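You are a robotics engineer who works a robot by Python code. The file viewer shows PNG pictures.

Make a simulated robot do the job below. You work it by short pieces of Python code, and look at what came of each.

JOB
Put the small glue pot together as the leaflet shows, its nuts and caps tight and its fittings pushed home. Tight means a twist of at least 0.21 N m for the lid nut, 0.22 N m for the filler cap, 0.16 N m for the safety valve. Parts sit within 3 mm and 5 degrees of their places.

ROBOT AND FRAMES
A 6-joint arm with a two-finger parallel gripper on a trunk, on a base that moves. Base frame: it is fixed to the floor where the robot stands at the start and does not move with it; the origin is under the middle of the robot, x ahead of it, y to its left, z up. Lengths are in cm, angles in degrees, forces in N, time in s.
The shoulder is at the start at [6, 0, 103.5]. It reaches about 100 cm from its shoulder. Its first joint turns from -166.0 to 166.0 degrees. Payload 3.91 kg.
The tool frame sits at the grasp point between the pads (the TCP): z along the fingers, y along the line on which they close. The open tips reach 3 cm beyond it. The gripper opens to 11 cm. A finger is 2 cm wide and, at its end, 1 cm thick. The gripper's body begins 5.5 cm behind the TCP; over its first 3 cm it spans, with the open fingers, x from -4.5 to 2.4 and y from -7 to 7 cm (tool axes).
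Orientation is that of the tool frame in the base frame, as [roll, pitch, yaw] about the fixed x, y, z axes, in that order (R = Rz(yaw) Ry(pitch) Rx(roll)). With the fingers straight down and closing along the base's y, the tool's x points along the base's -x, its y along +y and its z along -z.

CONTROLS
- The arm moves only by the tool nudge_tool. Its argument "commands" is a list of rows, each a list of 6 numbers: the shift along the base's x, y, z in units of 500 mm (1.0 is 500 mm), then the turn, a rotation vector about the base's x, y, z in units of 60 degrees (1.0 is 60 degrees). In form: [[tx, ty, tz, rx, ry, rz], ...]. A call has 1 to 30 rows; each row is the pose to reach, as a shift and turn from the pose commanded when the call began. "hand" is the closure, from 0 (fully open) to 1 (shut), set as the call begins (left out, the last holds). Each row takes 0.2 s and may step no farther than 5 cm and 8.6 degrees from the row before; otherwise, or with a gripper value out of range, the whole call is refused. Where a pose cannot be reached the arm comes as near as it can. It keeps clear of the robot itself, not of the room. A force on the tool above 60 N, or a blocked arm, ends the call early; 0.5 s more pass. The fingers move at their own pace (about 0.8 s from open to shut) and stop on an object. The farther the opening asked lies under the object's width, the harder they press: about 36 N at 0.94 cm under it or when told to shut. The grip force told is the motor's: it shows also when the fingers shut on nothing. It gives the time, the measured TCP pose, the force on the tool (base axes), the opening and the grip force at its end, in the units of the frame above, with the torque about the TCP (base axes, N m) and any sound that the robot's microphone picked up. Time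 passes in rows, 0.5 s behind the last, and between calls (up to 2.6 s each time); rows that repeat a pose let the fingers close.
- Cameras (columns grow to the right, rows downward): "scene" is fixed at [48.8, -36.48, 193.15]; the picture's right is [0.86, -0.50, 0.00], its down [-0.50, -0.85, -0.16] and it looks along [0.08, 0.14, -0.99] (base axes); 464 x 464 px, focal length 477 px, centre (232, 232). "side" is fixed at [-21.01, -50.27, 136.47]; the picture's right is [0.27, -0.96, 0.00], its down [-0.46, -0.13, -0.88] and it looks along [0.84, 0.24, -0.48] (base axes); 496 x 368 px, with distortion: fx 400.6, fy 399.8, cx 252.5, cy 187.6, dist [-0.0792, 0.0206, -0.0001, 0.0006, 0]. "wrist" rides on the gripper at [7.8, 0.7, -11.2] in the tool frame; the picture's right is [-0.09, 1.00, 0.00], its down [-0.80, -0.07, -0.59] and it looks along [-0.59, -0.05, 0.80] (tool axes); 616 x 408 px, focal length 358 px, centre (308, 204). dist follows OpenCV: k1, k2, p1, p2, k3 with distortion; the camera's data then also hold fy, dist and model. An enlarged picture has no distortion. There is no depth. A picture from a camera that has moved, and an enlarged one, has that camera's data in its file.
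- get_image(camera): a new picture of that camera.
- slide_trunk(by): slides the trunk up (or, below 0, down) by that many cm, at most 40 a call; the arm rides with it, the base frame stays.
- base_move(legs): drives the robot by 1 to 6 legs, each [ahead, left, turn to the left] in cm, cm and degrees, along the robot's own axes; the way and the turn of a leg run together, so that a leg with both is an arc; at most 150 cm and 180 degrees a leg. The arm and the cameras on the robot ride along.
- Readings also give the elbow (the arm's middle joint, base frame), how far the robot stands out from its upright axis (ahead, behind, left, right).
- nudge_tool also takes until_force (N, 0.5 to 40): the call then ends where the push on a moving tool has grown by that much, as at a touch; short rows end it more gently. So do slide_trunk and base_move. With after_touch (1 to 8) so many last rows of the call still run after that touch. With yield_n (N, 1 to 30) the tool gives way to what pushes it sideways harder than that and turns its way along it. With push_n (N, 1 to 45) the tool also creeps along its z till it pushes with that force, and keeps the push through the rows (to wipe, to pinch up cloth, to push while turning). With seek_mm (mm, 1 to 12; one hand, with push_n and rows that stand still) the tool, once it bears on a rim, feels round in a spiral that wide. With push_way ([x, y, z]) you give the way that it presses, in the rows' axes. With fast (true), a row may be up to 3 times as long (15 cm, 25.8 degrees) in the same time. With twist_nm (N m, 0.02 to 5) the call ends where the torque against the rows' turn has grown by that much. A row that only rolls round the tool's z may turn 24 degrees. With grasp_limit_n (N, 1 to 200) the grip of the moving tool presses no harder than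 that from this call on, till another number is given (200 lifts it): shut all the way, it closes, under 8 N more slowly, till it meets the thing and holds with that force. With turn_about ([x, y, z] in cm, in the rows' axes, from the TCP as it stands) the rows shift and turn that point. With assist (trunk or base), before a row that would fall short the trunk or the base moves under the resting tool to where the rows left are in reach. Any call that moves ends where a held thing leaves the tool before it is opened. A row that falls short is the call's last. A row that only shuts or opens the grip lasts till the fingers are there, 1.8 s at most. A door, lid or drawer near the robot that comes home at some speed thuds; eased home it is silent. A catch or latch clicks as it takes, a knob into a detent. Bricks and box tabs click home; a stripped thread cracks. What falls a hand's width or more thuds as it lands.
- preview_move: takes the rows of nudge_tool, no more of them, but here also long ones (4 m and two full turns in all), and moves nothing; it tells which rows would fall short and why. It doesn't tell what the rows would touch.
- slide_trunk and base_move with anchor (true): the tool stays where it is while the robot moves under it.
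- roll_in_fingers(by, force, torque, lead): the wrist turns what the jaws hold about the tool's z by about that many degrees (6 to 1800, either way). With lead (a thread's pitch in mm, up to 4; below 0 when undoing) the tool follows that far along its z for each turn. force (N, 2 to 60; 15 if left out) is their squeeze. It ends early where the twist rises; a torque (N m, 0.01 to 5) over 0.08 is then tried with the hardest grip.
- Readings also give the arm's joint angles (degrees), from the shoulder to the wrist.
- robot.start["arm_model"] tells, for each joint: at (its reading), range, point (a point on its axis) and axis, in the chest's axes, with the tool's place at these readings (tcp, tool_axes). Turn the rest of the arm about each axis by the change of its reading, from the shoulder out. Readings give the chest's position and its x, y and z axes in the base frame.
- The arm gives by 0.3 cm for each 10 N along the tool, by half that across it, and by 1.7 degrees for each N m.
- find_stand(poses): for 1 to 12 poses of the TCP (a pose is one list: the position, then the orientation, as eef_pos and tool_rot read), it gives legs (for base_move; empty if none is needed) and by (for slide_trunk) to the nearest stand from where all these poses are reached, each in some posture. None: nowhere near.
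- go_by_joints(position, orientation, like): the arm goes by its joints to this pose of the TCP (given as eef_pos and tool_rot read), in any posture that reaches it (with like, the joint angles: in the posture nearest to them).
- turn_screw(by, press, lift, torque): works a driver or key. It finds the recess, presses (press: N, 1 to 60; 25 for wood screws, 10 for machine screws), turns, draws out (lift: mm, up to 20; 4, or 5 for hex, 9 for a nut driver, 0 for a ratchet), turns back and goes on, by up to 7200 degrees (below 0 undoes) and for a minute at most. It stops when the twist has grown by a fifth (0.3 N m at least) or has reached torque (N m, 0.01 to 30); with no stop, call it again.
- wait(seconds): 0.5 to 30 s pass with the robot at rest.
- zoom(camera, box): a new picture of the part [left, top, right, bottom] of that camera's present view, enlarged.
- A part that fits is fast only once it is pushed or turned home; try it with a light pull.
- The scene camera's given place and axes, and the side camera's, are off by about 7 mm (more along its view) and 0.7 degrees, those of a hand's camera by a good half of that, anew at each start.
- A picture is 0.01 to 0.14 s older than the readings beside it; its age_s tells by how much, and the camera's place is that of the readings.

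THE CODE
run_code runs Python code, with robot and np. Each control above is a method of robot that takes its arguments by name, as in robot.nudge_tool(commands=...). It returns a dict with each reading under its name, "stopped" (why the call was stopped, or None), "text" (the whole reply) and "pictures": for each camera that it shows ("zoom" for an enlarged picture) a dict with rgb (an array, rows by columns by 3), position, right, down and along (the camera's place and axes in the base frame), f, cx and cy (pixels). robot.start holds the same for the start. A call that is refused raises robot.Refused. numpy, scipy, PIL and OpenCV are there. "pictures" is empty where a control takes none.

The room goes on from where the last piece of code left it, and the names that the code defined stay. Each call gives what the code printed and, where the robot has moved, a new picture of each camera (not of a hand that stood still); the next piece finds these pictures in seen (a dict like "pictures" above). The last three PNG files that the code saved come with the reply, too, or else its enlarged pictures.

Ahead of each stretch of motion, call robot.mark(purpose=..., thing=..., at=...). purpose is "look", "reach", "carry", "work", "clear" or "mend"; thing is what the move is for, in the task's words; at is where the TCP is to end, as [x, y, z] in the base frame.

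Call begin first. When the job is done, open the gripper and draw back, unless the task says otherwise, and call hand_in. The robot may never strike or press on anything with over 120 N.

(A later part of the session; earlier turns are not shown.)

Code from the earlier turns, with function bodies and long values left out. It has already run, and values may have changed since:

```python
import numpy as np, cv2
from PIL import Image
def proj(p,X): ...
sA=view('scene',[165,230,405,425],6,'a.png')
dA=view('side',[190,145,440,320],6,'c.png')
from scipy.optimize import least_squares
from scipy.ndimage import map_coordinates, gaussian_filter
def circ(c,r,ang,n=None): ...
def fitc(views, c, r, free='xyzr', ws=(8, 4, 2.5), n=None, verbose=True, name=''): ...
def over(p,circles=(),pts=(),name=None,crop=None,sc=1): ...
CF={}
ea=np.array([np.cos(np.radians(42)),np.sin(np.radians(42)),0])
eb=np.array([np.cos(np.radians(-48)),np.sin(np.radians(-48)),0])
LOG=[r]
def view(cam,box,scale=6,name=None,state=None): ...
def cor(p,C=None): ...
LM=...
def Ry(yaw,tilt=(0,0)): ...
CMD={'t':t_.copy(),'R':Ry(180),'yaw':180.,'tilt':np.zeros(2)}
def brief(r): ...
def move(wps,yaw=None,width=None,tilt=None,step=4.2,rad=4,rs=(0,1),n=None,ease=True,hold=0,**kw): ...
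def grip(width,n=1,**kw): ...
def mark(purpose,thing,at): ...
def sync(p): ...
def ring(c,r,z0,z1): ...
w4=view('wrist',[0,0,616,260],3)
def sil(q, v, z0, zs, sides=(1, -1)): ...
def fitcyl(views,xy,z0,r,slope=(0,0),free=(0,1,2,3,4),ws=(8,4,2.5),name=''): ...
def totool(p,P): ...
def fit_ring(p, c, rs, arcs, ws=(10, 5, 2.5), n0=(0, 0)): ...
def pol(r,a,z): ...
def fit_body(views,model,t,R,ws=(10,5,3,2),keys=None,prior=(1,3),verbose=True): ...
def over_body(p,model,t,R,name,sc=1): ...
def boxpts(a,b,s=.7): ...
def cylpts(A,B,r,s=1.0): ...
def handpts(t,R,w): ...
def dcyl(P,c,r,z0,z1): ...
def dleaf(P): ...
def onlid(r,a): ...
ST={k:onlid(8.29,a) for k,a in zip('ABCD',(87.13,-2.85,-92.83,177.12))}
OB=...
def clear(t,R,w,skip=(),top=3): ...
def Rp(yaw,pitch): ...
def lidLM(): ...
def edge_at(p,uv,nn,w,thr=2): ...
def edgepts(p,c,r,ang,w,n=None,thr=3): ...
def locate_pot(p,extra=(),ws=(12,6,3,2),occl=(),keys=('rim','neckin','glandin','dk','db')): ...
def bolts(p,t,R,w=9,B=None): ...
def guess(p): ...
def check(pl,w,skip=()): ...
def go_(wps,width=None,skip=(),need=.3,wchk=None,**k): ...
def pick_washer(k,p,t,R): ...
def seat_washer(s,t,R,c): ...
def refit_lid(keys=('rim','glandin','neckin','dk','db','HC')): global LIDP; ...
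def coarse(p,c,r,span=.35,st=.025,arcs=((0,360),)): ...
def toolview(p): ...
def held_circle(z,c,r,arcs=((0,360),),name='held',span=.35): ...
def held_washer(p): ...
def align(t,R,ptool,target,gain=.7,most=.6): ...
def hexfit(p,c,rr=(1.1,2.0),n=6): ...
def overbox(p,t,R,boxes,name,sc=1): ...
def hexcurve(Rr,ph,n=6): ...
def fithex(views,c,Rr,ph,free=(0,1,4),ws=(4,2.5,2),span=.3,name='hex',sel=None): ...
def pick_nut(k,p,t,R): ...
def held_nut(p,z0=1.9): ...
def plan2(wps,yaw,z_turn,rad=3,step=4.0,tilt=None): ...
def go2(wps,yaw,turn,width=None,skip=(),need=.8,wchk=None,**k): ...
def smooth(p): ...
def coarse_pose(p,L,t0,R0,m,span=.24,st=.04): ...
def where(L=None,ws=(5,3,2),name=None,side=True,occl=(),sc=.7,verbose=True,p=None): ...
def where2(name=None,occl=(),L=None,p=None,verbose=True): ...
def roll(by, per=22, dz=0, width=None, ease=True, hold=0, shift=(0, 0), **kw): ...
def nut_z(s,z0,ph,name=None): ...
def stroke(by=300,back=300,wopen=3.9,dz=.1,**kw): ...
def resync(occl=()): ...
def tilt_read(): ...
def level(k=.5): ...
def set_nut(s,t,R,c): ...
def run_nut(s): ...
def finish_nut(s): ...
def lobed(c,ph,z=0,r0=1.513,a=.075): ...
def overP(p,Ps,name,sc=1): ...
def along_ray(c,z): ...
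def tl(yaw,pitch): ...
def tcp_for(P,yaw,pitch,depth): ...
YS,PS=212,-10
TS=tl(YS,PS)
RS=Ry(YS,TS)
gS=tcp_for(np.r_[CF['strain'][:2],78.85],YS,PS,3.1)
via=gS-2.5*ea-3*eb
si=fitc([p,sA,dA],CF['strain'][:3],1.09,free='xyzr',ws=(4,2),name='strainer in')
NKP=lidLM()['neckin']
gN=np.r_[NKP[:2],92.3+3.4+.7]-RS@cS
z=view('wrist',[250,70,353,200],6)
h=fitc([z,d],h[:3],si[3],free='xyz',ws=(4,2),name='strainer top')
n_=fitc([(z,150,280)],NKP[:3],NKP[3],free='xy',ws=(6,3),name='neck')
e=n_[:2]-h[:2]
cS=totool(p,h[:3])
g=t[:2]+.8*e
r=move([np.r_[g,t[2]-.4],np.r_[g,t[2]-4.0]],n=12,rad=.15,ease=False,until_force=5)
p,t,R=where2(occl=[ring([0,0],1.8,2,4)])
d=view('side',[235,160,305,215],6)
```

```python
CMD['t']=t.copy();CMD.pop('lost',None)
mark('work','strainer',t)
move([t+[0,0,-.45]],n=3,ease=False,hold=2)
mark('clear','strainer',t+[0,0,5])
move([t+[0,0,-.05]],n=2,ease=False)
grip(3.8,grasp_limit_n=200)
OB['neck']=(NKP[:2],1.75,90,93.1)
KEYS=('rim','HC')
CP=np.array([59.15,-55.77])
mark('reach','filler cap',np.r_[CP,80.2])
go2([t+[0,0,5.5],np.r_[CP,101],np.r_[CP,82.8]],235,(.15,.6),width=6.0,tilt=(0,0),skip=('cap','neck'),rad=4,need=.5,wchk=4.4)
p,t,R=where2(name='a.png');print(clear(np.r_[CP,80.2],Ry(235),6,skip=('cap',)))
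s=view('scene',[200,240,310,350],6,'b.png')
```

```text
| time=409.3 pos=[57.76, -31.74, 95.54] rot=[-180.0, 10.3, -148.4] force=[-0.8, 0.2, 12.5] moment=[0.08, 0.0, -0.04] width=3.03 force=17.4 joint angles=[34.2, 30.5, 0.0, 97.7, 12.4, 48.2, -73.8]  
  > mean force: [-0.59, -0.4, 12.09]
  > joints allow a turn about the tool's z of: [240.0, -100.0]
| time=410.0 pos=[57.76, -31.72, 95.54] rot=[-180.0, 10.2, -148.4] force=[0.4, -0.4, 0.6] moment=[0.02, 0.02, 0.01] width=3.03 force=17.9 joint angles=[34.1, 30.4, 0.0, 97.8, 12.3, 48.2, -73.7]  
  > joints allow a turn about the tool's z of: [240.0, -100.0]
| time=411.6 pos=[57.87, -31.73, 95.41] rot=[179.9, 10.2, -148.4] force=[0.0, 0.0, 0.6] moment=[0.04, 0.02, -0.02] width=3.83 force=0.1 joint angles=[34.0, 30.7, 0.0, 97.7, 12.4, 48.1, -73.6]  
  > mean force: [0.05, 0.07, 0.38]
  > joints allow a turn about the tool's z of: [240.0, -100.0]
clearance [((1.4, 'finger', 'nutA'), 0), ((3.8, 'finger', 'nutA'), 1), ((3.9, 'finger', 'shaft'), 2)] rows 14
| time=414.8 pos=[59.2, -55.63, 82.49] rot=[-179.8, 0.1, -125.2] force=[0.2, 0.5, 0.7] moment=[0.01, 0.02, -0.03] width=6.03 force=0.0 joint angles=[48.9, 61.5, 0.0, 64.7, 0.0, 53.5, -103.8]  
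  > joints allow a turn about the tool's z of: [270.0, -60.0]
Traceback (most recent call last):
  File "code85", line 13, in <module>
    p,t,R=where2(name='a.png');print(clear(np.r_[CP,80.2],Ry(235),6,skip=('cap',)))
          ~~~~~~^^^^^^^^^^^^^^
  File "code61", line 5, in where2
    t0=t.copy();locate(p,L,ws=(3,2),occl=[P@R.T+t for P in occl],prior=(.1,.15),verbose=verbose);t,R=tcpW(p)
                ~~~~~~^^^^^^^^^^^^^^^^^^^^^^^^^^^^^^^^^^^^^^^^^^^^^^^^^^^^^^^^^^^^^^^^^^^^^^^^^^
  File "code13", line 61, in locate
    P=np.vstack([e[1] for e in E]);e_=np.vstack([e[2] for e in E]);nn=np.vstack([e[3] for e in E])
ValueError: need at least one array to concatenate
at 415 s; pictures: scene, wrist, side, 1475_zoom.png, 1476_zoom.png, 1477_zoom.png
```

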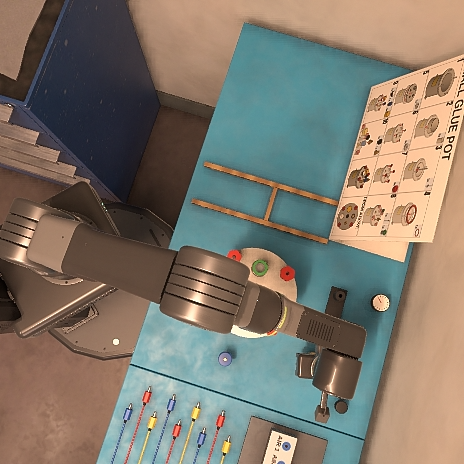

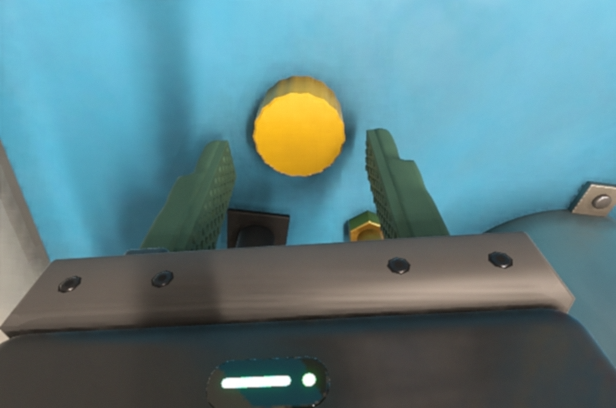

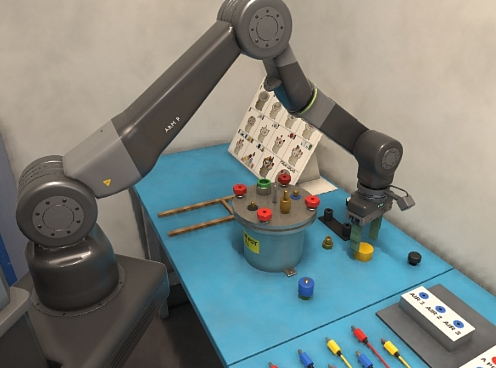

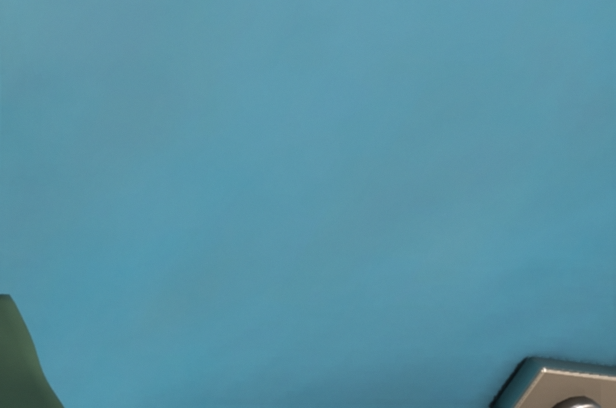

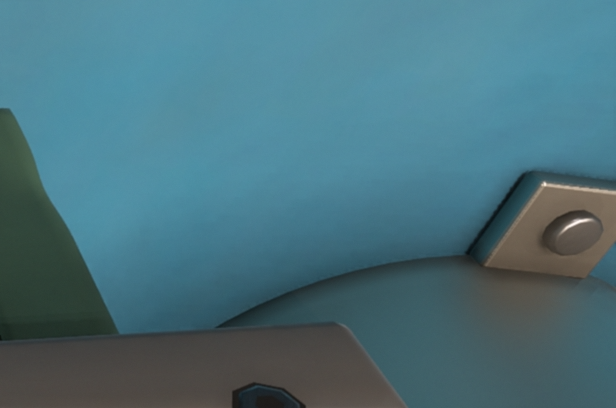

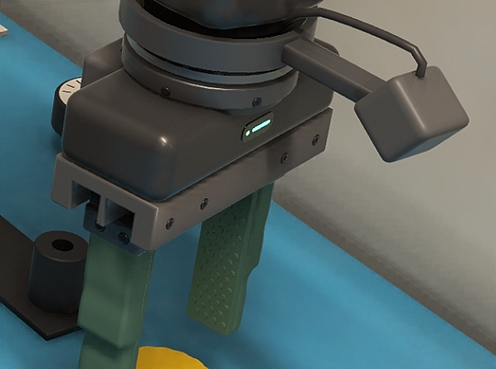

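```python
def radial(p,c,r0,r1,ch=(1,0,0),sign=-1,arcs=((0,360),),fixr=None,name=None):
    q=cor(p);a=np.radians(np.concatenate([np.arange(a0,a1,2.) for a0,a1 in arcs]));rs=np.arange(r0,r1,.005);c=np.array(c,float);G=p['rgb'].astype(float)@np.array(ch,float)
    for it in range(4):
        uv=proj(q,(c+np.stack([rs[None]*np.cos(a)[:,None],rs[None]*np.sin(a)[:,None],0*rs[None]*a[:,None]],-1)).reshape(-1,3))
        I=gaussian_filter(map_coordinates(G,[uv[:,1]-.5,uv[:,0]-.5],order=1).reshape(len(a),-1),(0,3));r=rs[np.argmax(sign*np.gradient(I,axis=1),1)]
        A=np.c_[np.cos(a),np.sin(a),np.ones_like(a)]
        s=least_squares(lambda x:A@np.r_[x[:2],fixr or x[2]]-r,np.r_[0,0,np.median(r)],loss='cauchy',f_scale=.04);c[:2]+=s.x[:2]
    print(name or '',np.round(c,3),'r %.3f'%(fixr or s.x[2]),'med %.3f'%np.median(np.abs(s.fun)));return np.r_[c,fixr or s.x[2]]
p,t,R=where()
capz=78.52
for v_,n in((sA,'sA'),(w4,'w4'),(p,'now'),(dA,'dA')):radial(v_,np.r_[CP,capz],2.0,2.6,name=n)
cp=radial(p,np.r_[CP,capz],2.0,2.6)
print(totool(p,cp[:3]),clear(np.r_[CP,80.2],Ry(235),6,skip=('cap',)))
over(p,[cp],name='a.png',crop=(650,150,1150,600),sc=1.5);
```

```text
bolts [0.08 0.08]
tcpW [ 59.38 -55.54  82.67] -guess [-0.01 -0.03 -0.02  0.   -0.    0.  ] W-cmd [ 0.23  0.23 -0.13] rot [-0.03 -0.22 -0.2 ]
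sA [ 59.19 -55.84  78.52] r 2.169 med 0.016
w4 [ 59.2  -55.85  78.52] r 2.174 med 0.021
now [ 59.22 -55.73  78.52] r 2.170 med 0.020
dA [ 59.21 -55.82  78.52] r 2.175 med 0.020
 [ 59.22 -55.73  78.52] r 2.170 med 0.020
[0.25 0.03 4.15] ([(5.6, 'finger', 'valve'), (5.6, 'body', 'nutC'), (5.8, 'finger', 'sock2')], 61.9)
at 415 s; pictures: a.png
```

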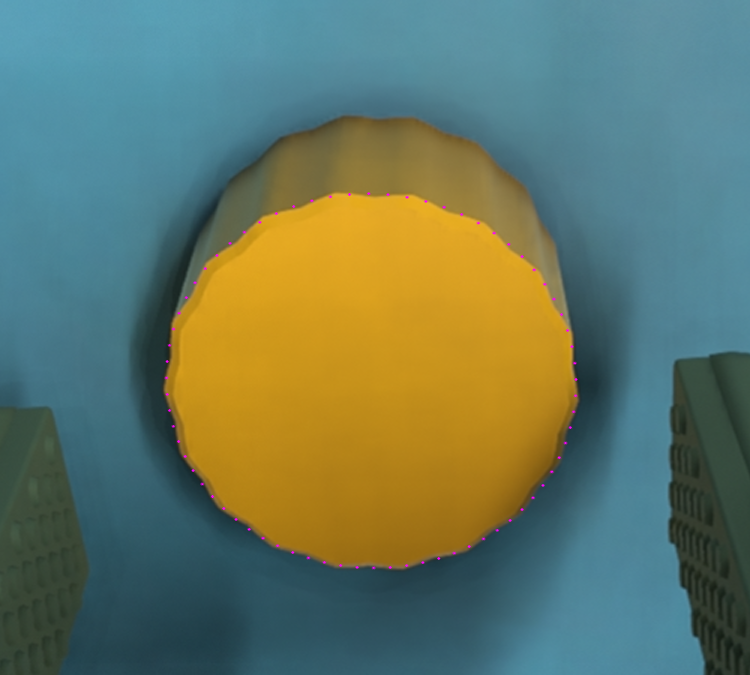

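```python
CP=np.array([59.195,-55.84]);dd=(cp[:3]-t)[:2]
CMD['t']=np.r_[CP-dd,t[2]];g=CMD['t'][:2]+.8*dd
move([np.r_[g,80.25]],n=5,until_force=5);grip(0);OB.pop('cap')
p,t,R=where(verbose=False);z=view('wrist',[235,100,365,225],4.5);z['pose']=p['pose']
cC=totool(p,radial(z,np.r_[CP,capz],1.9,2.45,arcs=((-70+CMD['yaw'],70+CMD['yaw']),(110+CMD['yaw'],250+CMD['yaw'])),fixr=2.17)[:3]);print(cC,t)
mark('carry','filler cap',np.r_[NKP[:2],95.6])
go2([np.r_[CP,102],np.r_[NKP[:2],102],np.r_[NKP[:2],98.1]],303,(.25,.9),rad=4,skip=('neck',))
COC=[ring([0,0],2.3,1.6,4.4)]
p,t,R=where2(name='a.png',occl=COC);z=view('wrist',[235,90,365,225],4.5);z['pose']=p['pose']
h=radial(z,t+R@cC,1.9,2.45,arcs=((-70+CMD['yaw'],70+CMD['yaw']),(110+CMD['yaw'],250+CMD['yaw'])),fixr=2.17)
d=view('side',[235,150,305,215],6);over(d,[h,np.r_[h[:2],h[2]-2.5,2.17],np.r_[NKP[:2],92.25,1.75]],name='c.png',sc=2);over(z,[h,np.r_[NKP[:2],90.3,1.75]],name='b.png');print(NKP)
```

```text
| time=416.4 pos=[58.88, -55.92, 80.13] rot=[-179.8, 0.1, -125.2] force=[0.0, -0.1, 0.0] moment=[-0.04, 0.01, 0.03] width=6.03 force=0.0 joint angles=[49.2, 63.8, 0.0, 64.3, 0.0, 51.6, -104.1]  
  > joints allow a turn about the tool's z of: [270.0, -60.0]
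| time=417.6 pos=[58.86, -55.9, 80.13] rot=[179.9, 0.0, -125.2] force=[-0.3, -0.3, 0.3] moment=[0.0, -0.01, -0.01] width=4.25 force=35.5 joint angles=[49.2, 63.9, 0.0, 64.2, 0.0, 51.9, -104.0]  
  > mean force: [0.15, -0.13, 0.03]
  > joints allow a turn about the tool's z of: [270.0, -60.0]
 [ 59.16 -55.84  78.52] r 2.170 med 0.015
[ 0.02 -0.01  1.77] [ 59.16 -55.81  80.29]
clearance [((1.8, 'finger', 'shaft'), 14), ((2.2, 'finger', 'shaft'), 13), ((4.0, 'finger', 'shaft'), 12)] rows 15
| time=421.0 pos=[58.25, -31.29, 98.02] rot=[-179.8, 0.0, -57.2] force=[0.8, 0.2, 0.1] moment=[0.03, 0.0, -0.03] width=4.25 force=36.1 joint angles=[28.8, 29.0, 0.0, 96.2, 0.1, 54.6, -151.7]  
  > joints allow a turn about the tool's z of: [320.0, -20.0]
rim:0.1(50) HC:0.2(17) regtop:0.2(24)
tcpW [ 58.45 -31.28  98.22] W-read [0.2  0.01 0.2 ] rot [-0.23 -0.1   0.03]
tcpW [ 58.45 -31.28  98.22] vs stiff [-0.02  0.03  0.  ] W-cmd [-0.01 -0.01  0.12]
 [ 58.48 -31.3   96.45] r 2.170 med 0.020
[ 58.45 -31.27  92.31   1.24]
at 421 s; pictures: scene, wrist, side, a.png, c.png, b.png
```

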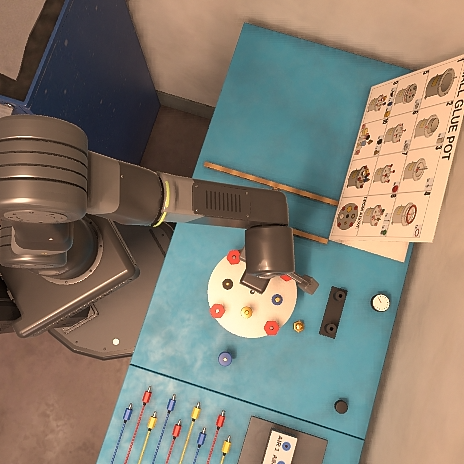

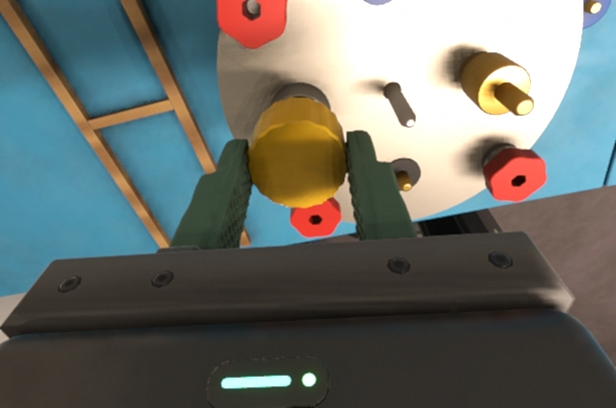

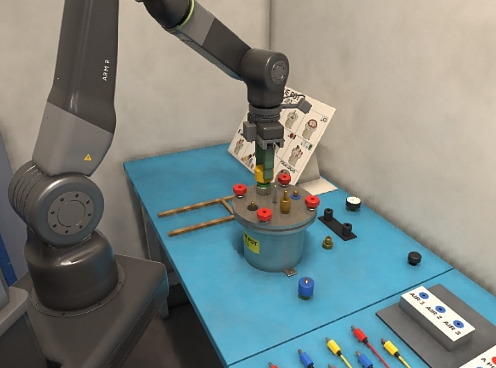

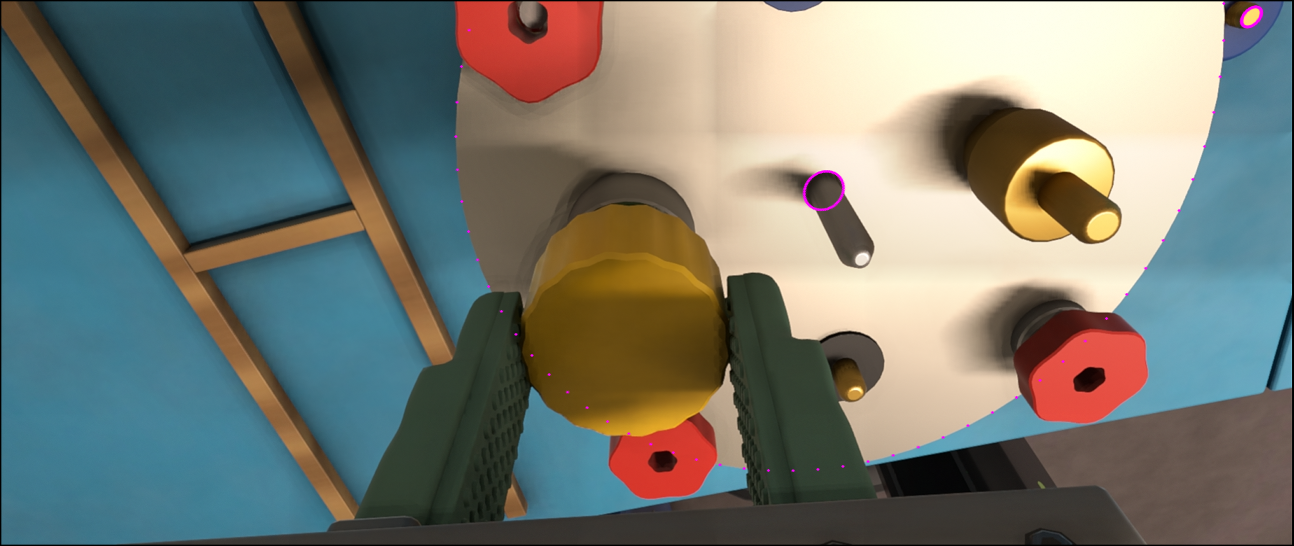

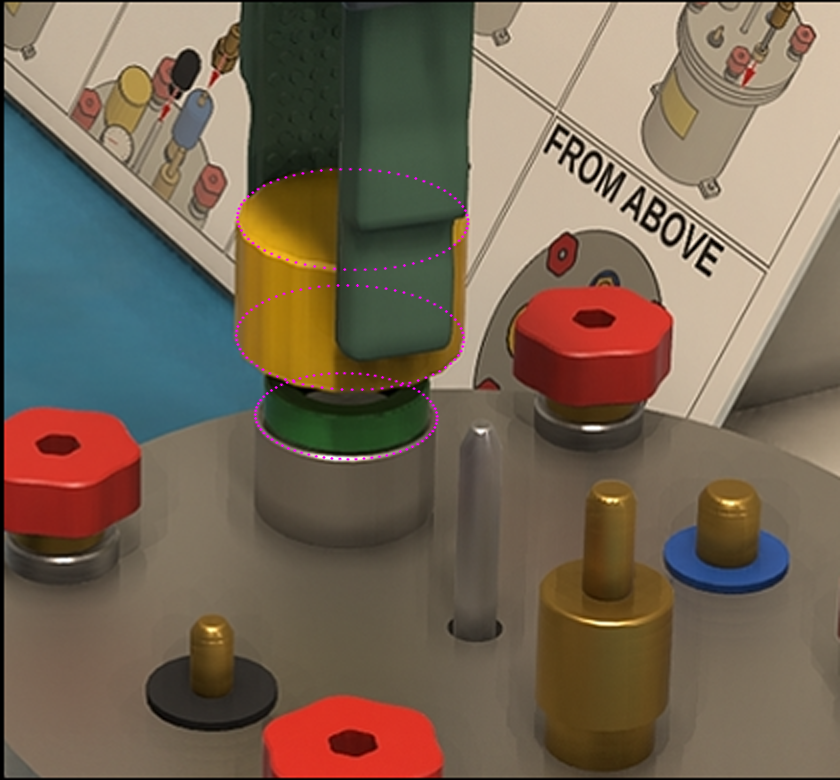

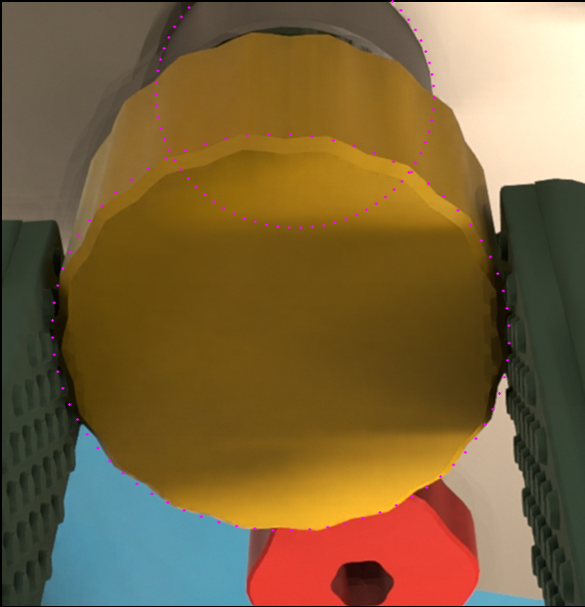

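```python
CMD['t']=t.copy();g=t[:2]+[-.02,.015]
r=move([np.r_[g,t[2]-.3],np.r_[g,t[2]-3.3]],n=11,rad=.1,ease=False,until_force=4)
p,t,R=where2(occl=COC);print('cap top edge',t+R@cC)
d=view('side',[235,160,305,215],6);over(d,[np.r_[t+R@cC,2.17]],name='a.png',sc=2);
```

```text
| time=423.5 pos=[58.25, -31.36, 95.44] rot=[-179.9, 0.0, -57.2] force=[1.4, 1.5, -0.4] moment=[-0.05, 0.09, -0.02] width=4.25 force=35.8 joint angles=[28.8, 31.6, 0.0, 97.6, 0.0, 50.6, -151.5] STOP: stopped in row 10: the force on the tool changed by as much as was asked; the commanded pose now lies on the row's line, as far along as the tool got
  > joints allow a turn about the tool's z of: [320.0, -20.0]
  > stopped in row 10: the force on the tool changed by as much as was asked; the commanded pose now lies on the row's line, as far along as the tool got
rim:0.2(45) HC:0.1(17)
tcpW [ 58.43 -31.25  95.68] W-read [0.18 0.11 0.24] rot [-0.21 -0.16  0.  ]
tcpW [ 58.43 -31.25  95.68] vs stiff [-0.02  0.02  0.01] W-cmd [ 0.05 -0.04  0.12]
cap top edge [ 58.45 -31.27  93.91]
at 424 s; pictures: scene, wrist, side, a.png
```

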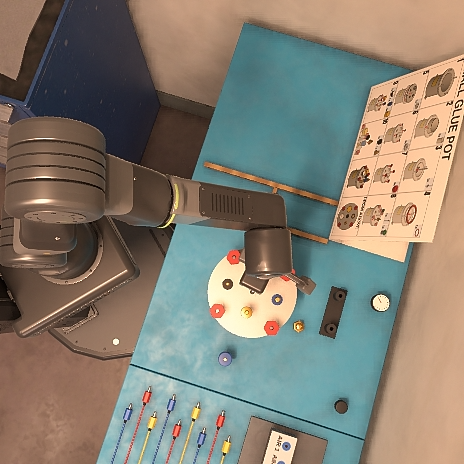

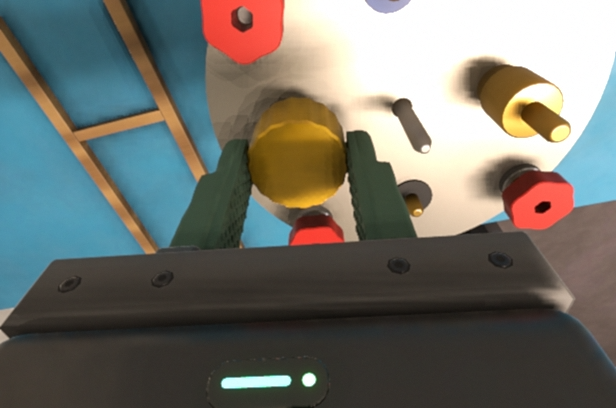

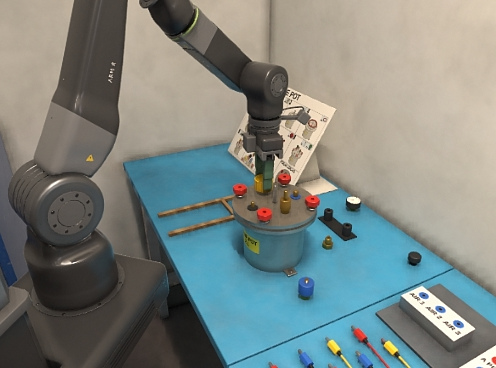

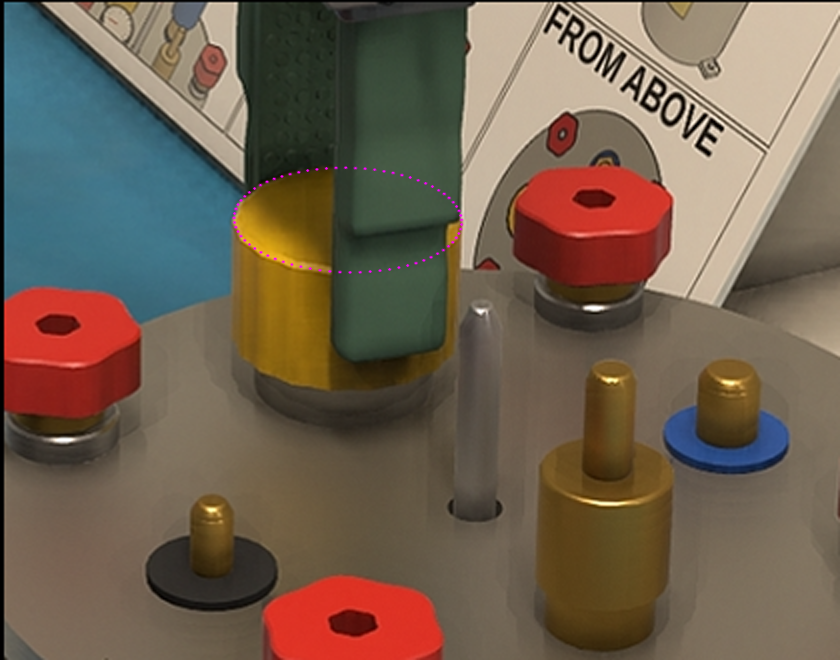

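```python
CMD['t']=t.copy();CMD.pop('lost',None)
mark('work','filler cap',np.r_[NKP[:2],95.3])
def cap_z(z0,name=None):
    d=view('side',[235,160,305,215],6);q=cor(d);G=smooth(d)[...,0];zs=np.arange(z0-.5,z0+.3,.01);a=np.radians(np.r_[np.arange(150,240,3.)]);sc=[]
    a=np.radians(np.r_[np.arange(-25,55,3.)])
    G=smooth(d)[...,0]-smooth(d)[...,2]
    for zz in zs:
        f=lambda dz:map_coordinates(G,proj(q,circ(np.r_[NKP[:2],zz+dz],2.15,a))[:,::-1].T-.5,order=1)
        sc.append(np.median(f(-.05)-f(.05)))
    zz=zs[int(np.argmax(sc))];print('cap edge z %.2f score %.0f'%(zz,max(sc)))
    if name: over(d,[np.r_[NKP[:2],zz,2.17]],name=name,sc=2)
    return zz
cap_z(93.9)
r=roll(300,per=15,push_n=3,twist_nm=.1,grasp_limit_n=14)
cap_z(93.8,'a.png')
z=view('wrist',[235,90,365,225],4.5,'b.png')
```

```text
cap edge z 93.63 score 1
| time=428.1 pos=[58.16, -31.36, 95.26] rot=[180.0, -0.2, 2.8] force=[-0.6, -2.0, 2.6] moment=[-0.04, 0.01, 0.06] width=4.29 force=15.5 joint angles=[28.8, 31.9, 0.0, 97.8, 0.1, 50.2, 148.3]  
  > joints allow a turn about the tool's z of: [20.0, -320.0]
cap edge z 93.66 score 45
at 428 s; pictures: scene, wrist, side, a.png, b.png
```

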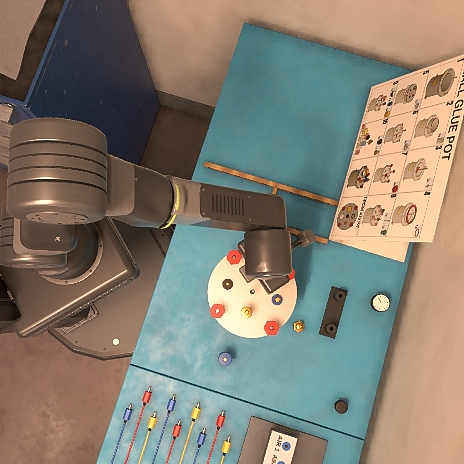

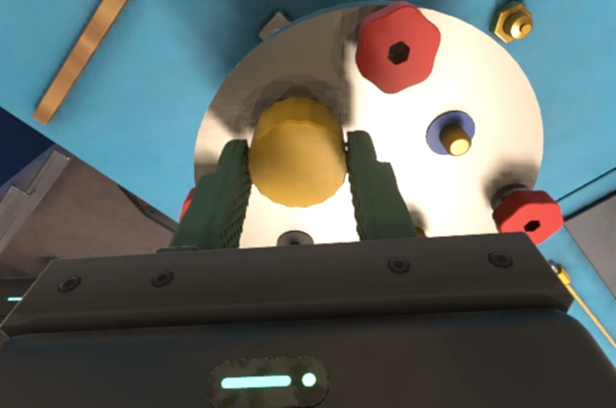

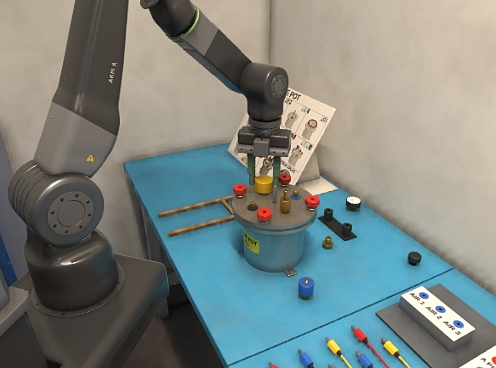

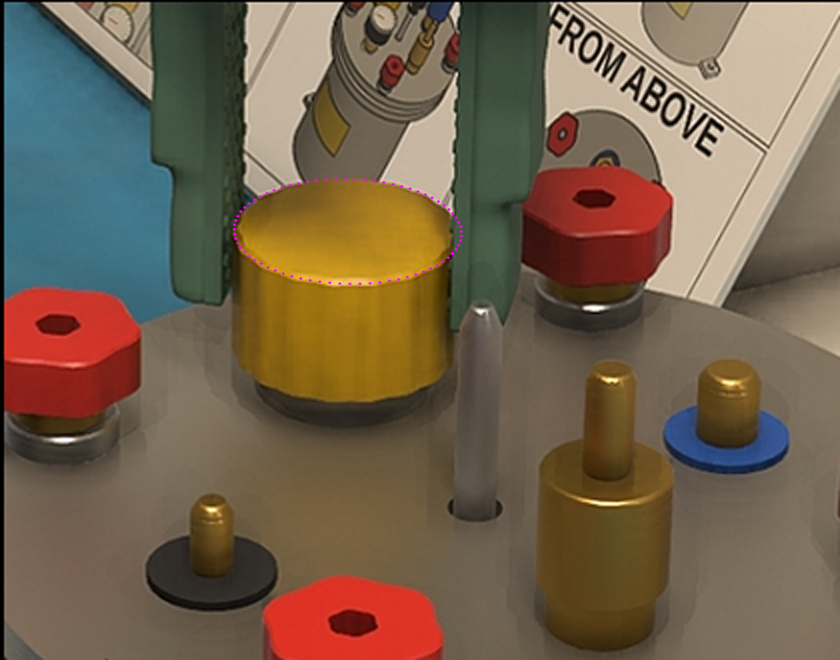

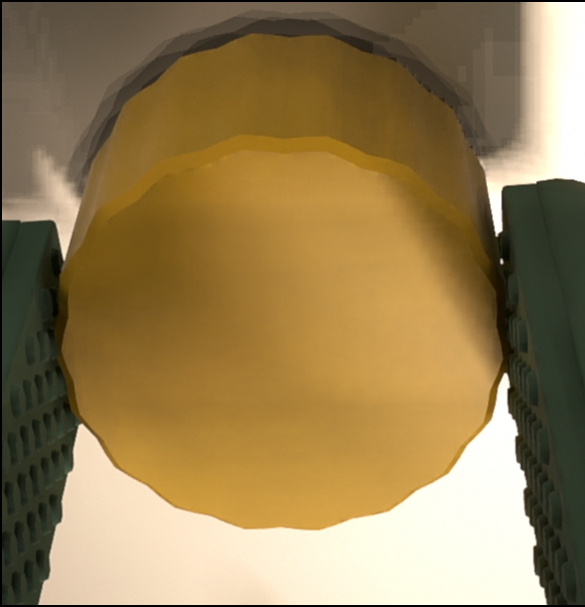

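```python
r=robot.roll_in_fingers(by=720,lead=3.0,torque=.31);LOG.append(r);brief(r)
zz=cap_z(93.5,'a.png')
```

```text
| time=488.1 pos=[58.3, -31.44, 95.03] rot=[179.7, -0.2, 5.8] force=[-0.8, 0.3, 0.3] moment=[-0.03, 0.02, -0.01] width=10.99 force=0.0 joint angles=[28.7, 32.1, 0.0, 98.0, -0.2, 49.5, 145.5]  
  > mean force: [0.15, 0.31, -0.23]
  > fingers rolled: 361.0
  > strokes: 3
cap edge z 93.36 score 56
at 488 s; pictures: scene, wrist, side, a.png
```

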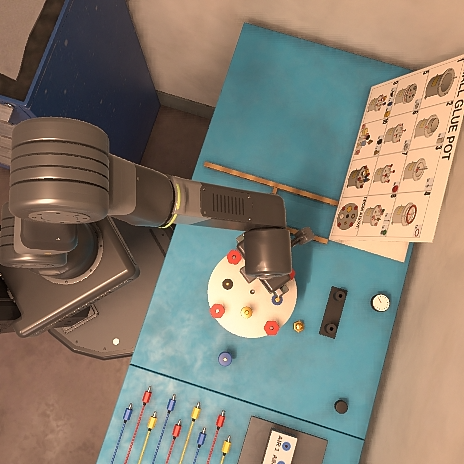

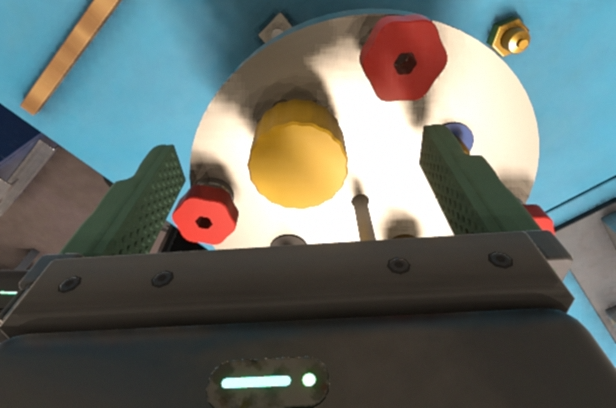

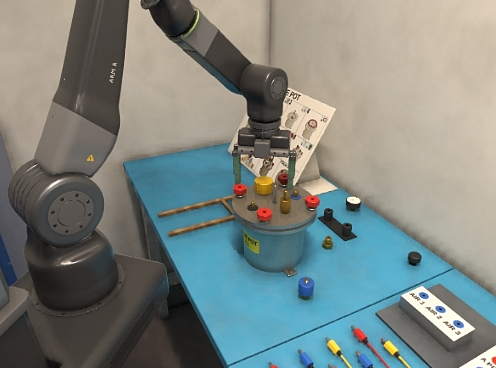

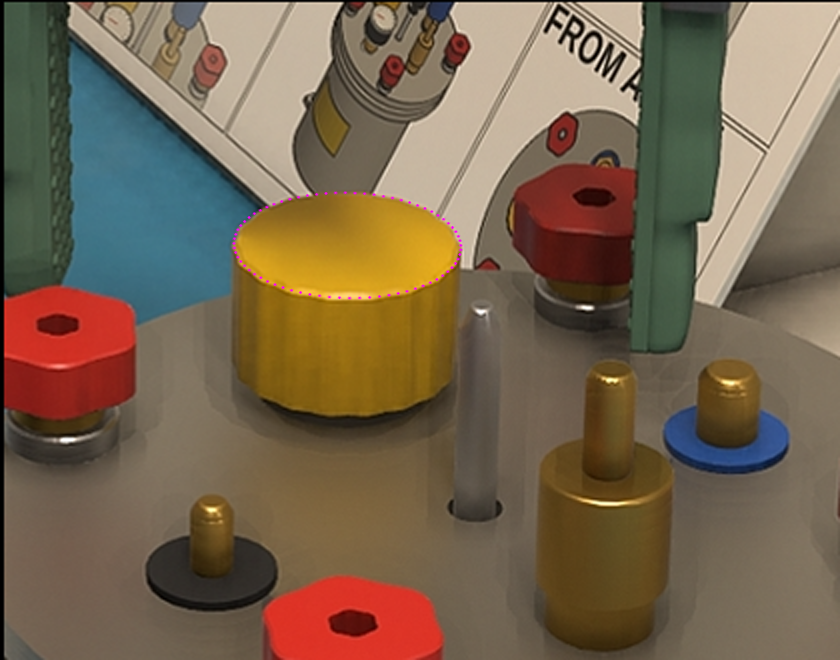

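```python
print(r['text'])
d_before=d
d_after=view('side',[235,160,305,215],6)
Image.fromarray(cv2.resize(np.hstack([d_before['rgb'],d_after['rgb']]),None,fx=2,fy=2,interpolation=cv2.INTER_CUBIC)).save('a.png')
sN=view('scene',[200,240,310,350],6,'b.png')
p,t,R=where2(name='c.png',occl=COC)
for k in 'ABCD':
    for v_,n in((d_before,'before'),(d_after,'after')):
        try:
            if k!='C':
                best=[]
                print(k,n,end=' ');radial_=hexfit(v_,np.r_[ST[k],92.68],rr=(1.2,1.8));print(radial_)
        except Exception as e: print(e)
```

```text
time: 488.1
eef_pos: [58.3, -31.44, 95.03]
tool_rot: [179.7, -0.2, 5.8]
ft_force: [-0.8, 0.3, 0.3]
mean force: [0.15, 0.31, -0.23]
moment: [-0.03, 0.02, -0.01]
gripper_width: 10.99
grasp_force: 0.0
joint angles: [28.7, 32.1, 0.0, 98.0, -0.2, 49.5, 145.5]
elbow: [39.82, -13.71, 142.47]
trunk travel left (down, up): [-45.0, 9.0]
robot x, y, heading: [17.9, -4.38, -0.0]
stands out: [50.9, 28.0, 28.0, 33.6]
chest position: [17.63, -4.91, 103.54]
chest axes: [[1.0, -0.0004, -0.0008], [0.0004, 1.0, 0.0008], [0.0008, -0.0008, 1.0]]
fingers rolled: 361.0
strokes: 3
rim:0.2(69) HC:0.1(17)
tcpW [ 58.57 -31.26  95.17] W-read [0.27 0.18 0.14] rot [0.12 0.04 0.02]
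tcpW [ 58.57 -31.26  95.17] vs stiff [ 0.   -0.01  0.01] W-cmd [ 0.28 -0.05 -0.21]
A before (array([ 54.98, -26.55,  92.68]), np.float64(1.512513082114364), np.float64(0.07810598608087463), np.float64(35.77687739407588))
A after (array([ 54.96, -26.53,  92.68]), np.float64(1.5320706034427192), np.float64(0.06671875899939553), np.float64(17.523800659893702))
B before (array([ 62.88, -35.22,  92.68]), np.float64(1.5301653442738052), np.float64(0.07671712143576781), np.float64(52.49633756810353))
B after (array([ 62.95, -35.23,  92.68]), np.float64(1.5370131577147959), np.float64(0.07498786691688537), np.float64(33.74116636975104))
D before (array([ 46.28, -34.4 ,  92.68]), np.float64(1.5035921658002709), np.float64(0.0725091398971793), np.float64(23.249311332464657))
D after (array([ 46.27, -34.4 ,  92.68]), np.float64(1.504641859978439), np.float64(0.07301829647010184), np.float64(23.310639801080416))
at 488 s; pictures: a.png, b.png, c.png
```

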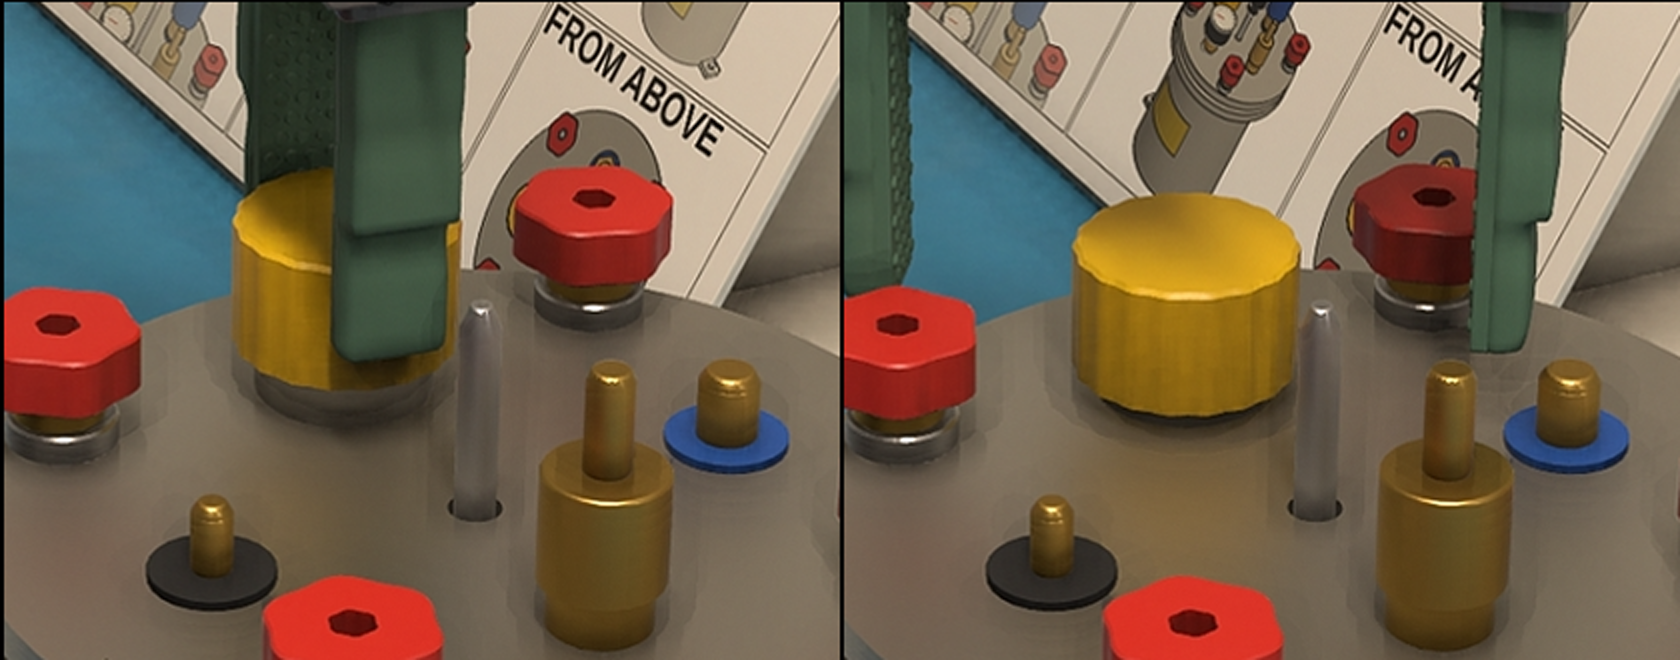

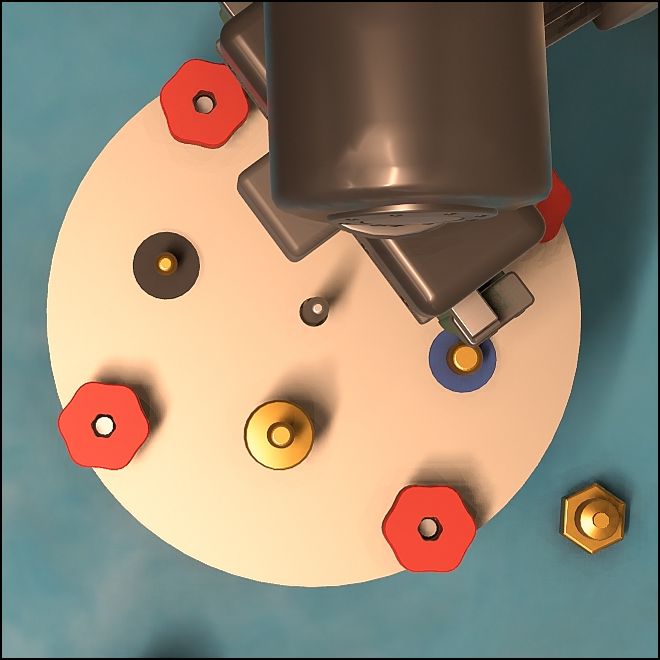

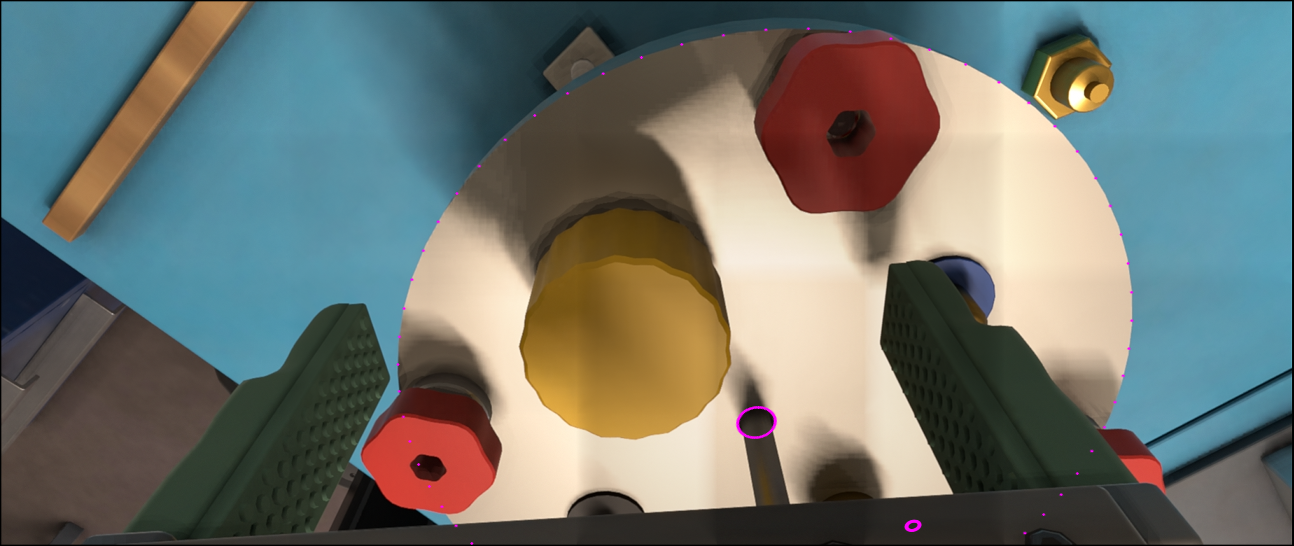

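```python
pB=hexfit(p,np.r_[ST['B'],92.68],rr=(1.2,1.8));print('B now (wrist)',pB)
print('B hole',fithex([p],np.r_[ST['B'],92.75],.452,52,free=(0,1,4),span=.15))
for k in 'ACD':print(k,hexfit(sN,np.r_[ST[k],92.68],rr=(1.2,1.8),)[3],fithex([sN],np.r_[ST[k],92.75],.452,{'A':17,'C':0,'D':23}[k],free=(0,1,4),span=0)[4])
CMD.update(yaw=5.8,tilt=np.zeros(2),R=Ry(5.8),t=t.copy());CMD.pop('lost',None)
print(clear(t,R,11,skip=('neck',)))
mark('mend','filler cap',np.r_[NKP[:2],95.2])
move([np.r_[t[:2]+.7*(np.array([58.45,-31.27])-t[:2]),95.25]],n=3,width=5.0,grasp_limit_n=200,hold=2)
grip(0)
r=roll(22,per=2,ease=False,twist_nm=.31)
cap_z(93.4,'a.png')
```

```text
B now (wrist) (array([ 62.8 , -35.27,  92.68]), np.float64(1.511136860883609), np.float64(0.08077018581696749), np.float64(33.95503474554599))
hex [62.79, -35.265, 92.75, 0.452, 37.557] med 0.35 n 29
B hole [ 62.79 -35.26  92.75   0.45  37.56]
hex [54.925, -26.556, 92.75, 0.452, 15.439] med 0.12 n 34
A 17.802850591423713 15.438827923165853
hex [54.094, -43.139, 92.75, 0.452, -2.705] med 0.60 n 31
C 29.130947920777235 -2.70491536671924
hex [46.233, -34.42, 92.75, 0.452, -24.868] med 0.30 n 23
D 23.47369613020531 -24.867897313679705
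([(0.6, 'finger', 'nipB'), (0.6, 'finger', 'nutA'), (1.4, 'finger', 'nutB')], 45.0)
| time=489.9 pos=[58.36, -31.22, 94.99] rot=[179.8, -0.1, 5.8] force=[0.4, 0.2, 0.0] moment=[-0.02, -0.04, 0.02] width=5.04 force=0.0 joint angles=[28.8, 31.9, 0.0, 98.0, -0.1, 49.8, 145.4]  
  > mean force: [-0.02, -0.42, -0.04]
  > joints allow a turn about the tool's z of: [20.0, -310.0]
| time=491.0 pos=[58.18, -31.43, 95.04] rot=[179.9, -0.1, 5.9] force=[-1.3, -1.1, 0.0] moment=[-0.03, -0.05, 0.01] width=4.26 force=36.1 joint angles=[28.8, 32.0, 0.0, 98.0, -0.1, 49.8, 145.4]  
  > mean force: [-0.14, -0.22, 0.19]
  > joints allow a turn about the tool's z of: [20.0, -310.0]
| time=493.6 pos=[58.18, -31.4, 95.02] rot=[179.9, -0.1, -15.7] force=[0.4, 1.0, 0.2] moment=[-0.03, -0.04, 0.02] width=4.26 force=35.6 joint angles=[28.8, 32.0, 0.0, 98.1, -0.1, 49.6, 167.0]  
  > joints allow a turn about the tool's z of: [0.0, -340.0]
cap edge z 93.36 score 39
at 494 s; pictures: scene, wrist, side, a.png
```

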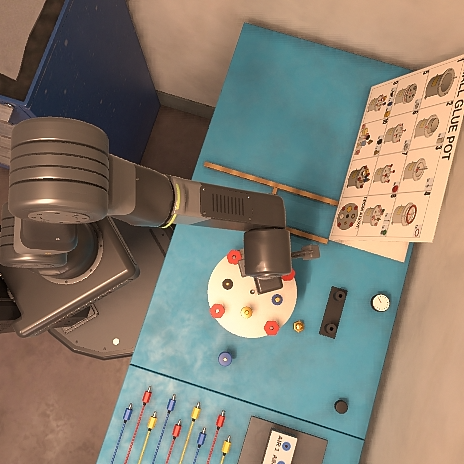

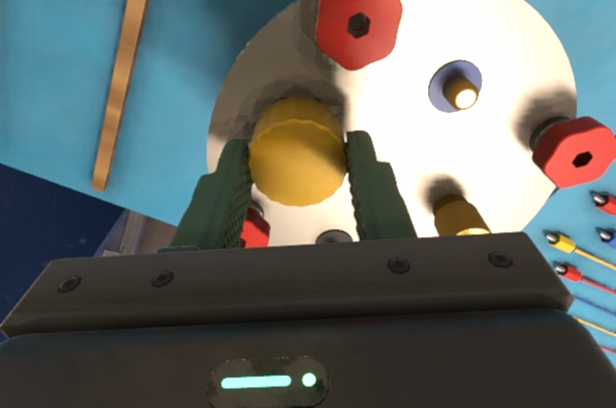

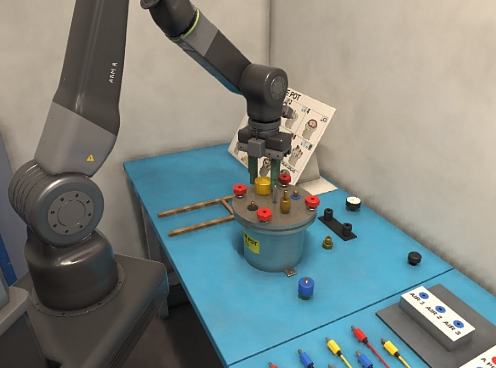

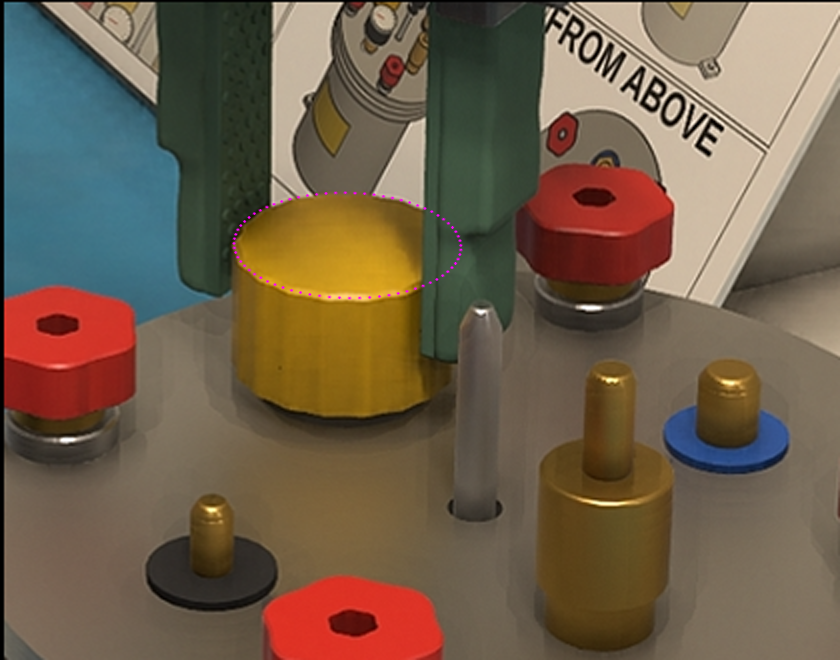

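```python
print(LOG[-1]['text'][:1500])
a=view('side',[215,120,335,240],6);b=view('wrist',[0,0,616,408],1.5)
Image.fromarray(a['rgb']).save('a.png');Image.fromarray(b['rgb']).save('b.png')
```

```text
time: 493.6
eef_pos: [58.18, -31.4, 95.02]
tool_rot: [179.9, -0.1, -15.7]
ft_force: [0.4, 1.0, 0.2]
moment: [-0.03, -0.04, 0.02]
gripper_width: 4.26
grasp_force: 35.6
joint angles: [28.8, 32.0, 0.0, 98.1, -0.1, 49.6, 167.0]
elbow: [39.93, -13.8, 142.71]
joints allow a turn about the tool's z of: [0.0, -340.0]
trunk travel left (down, up): [-45.0, 9.0]
robot x, y, heading: [17.9, -4.38, -0.0]
stands out: [50.5, 28.0, 28.0, 32.5]
chest position: [17.64, -4.91, 103.54]
chest axes: [[1.0, -0.0004, -0.0009], [0.0004, 1.0, 0.0007], [0.0009, -0.0007, 1.0]]
at 494 s; pictures: a.png, b.png
```

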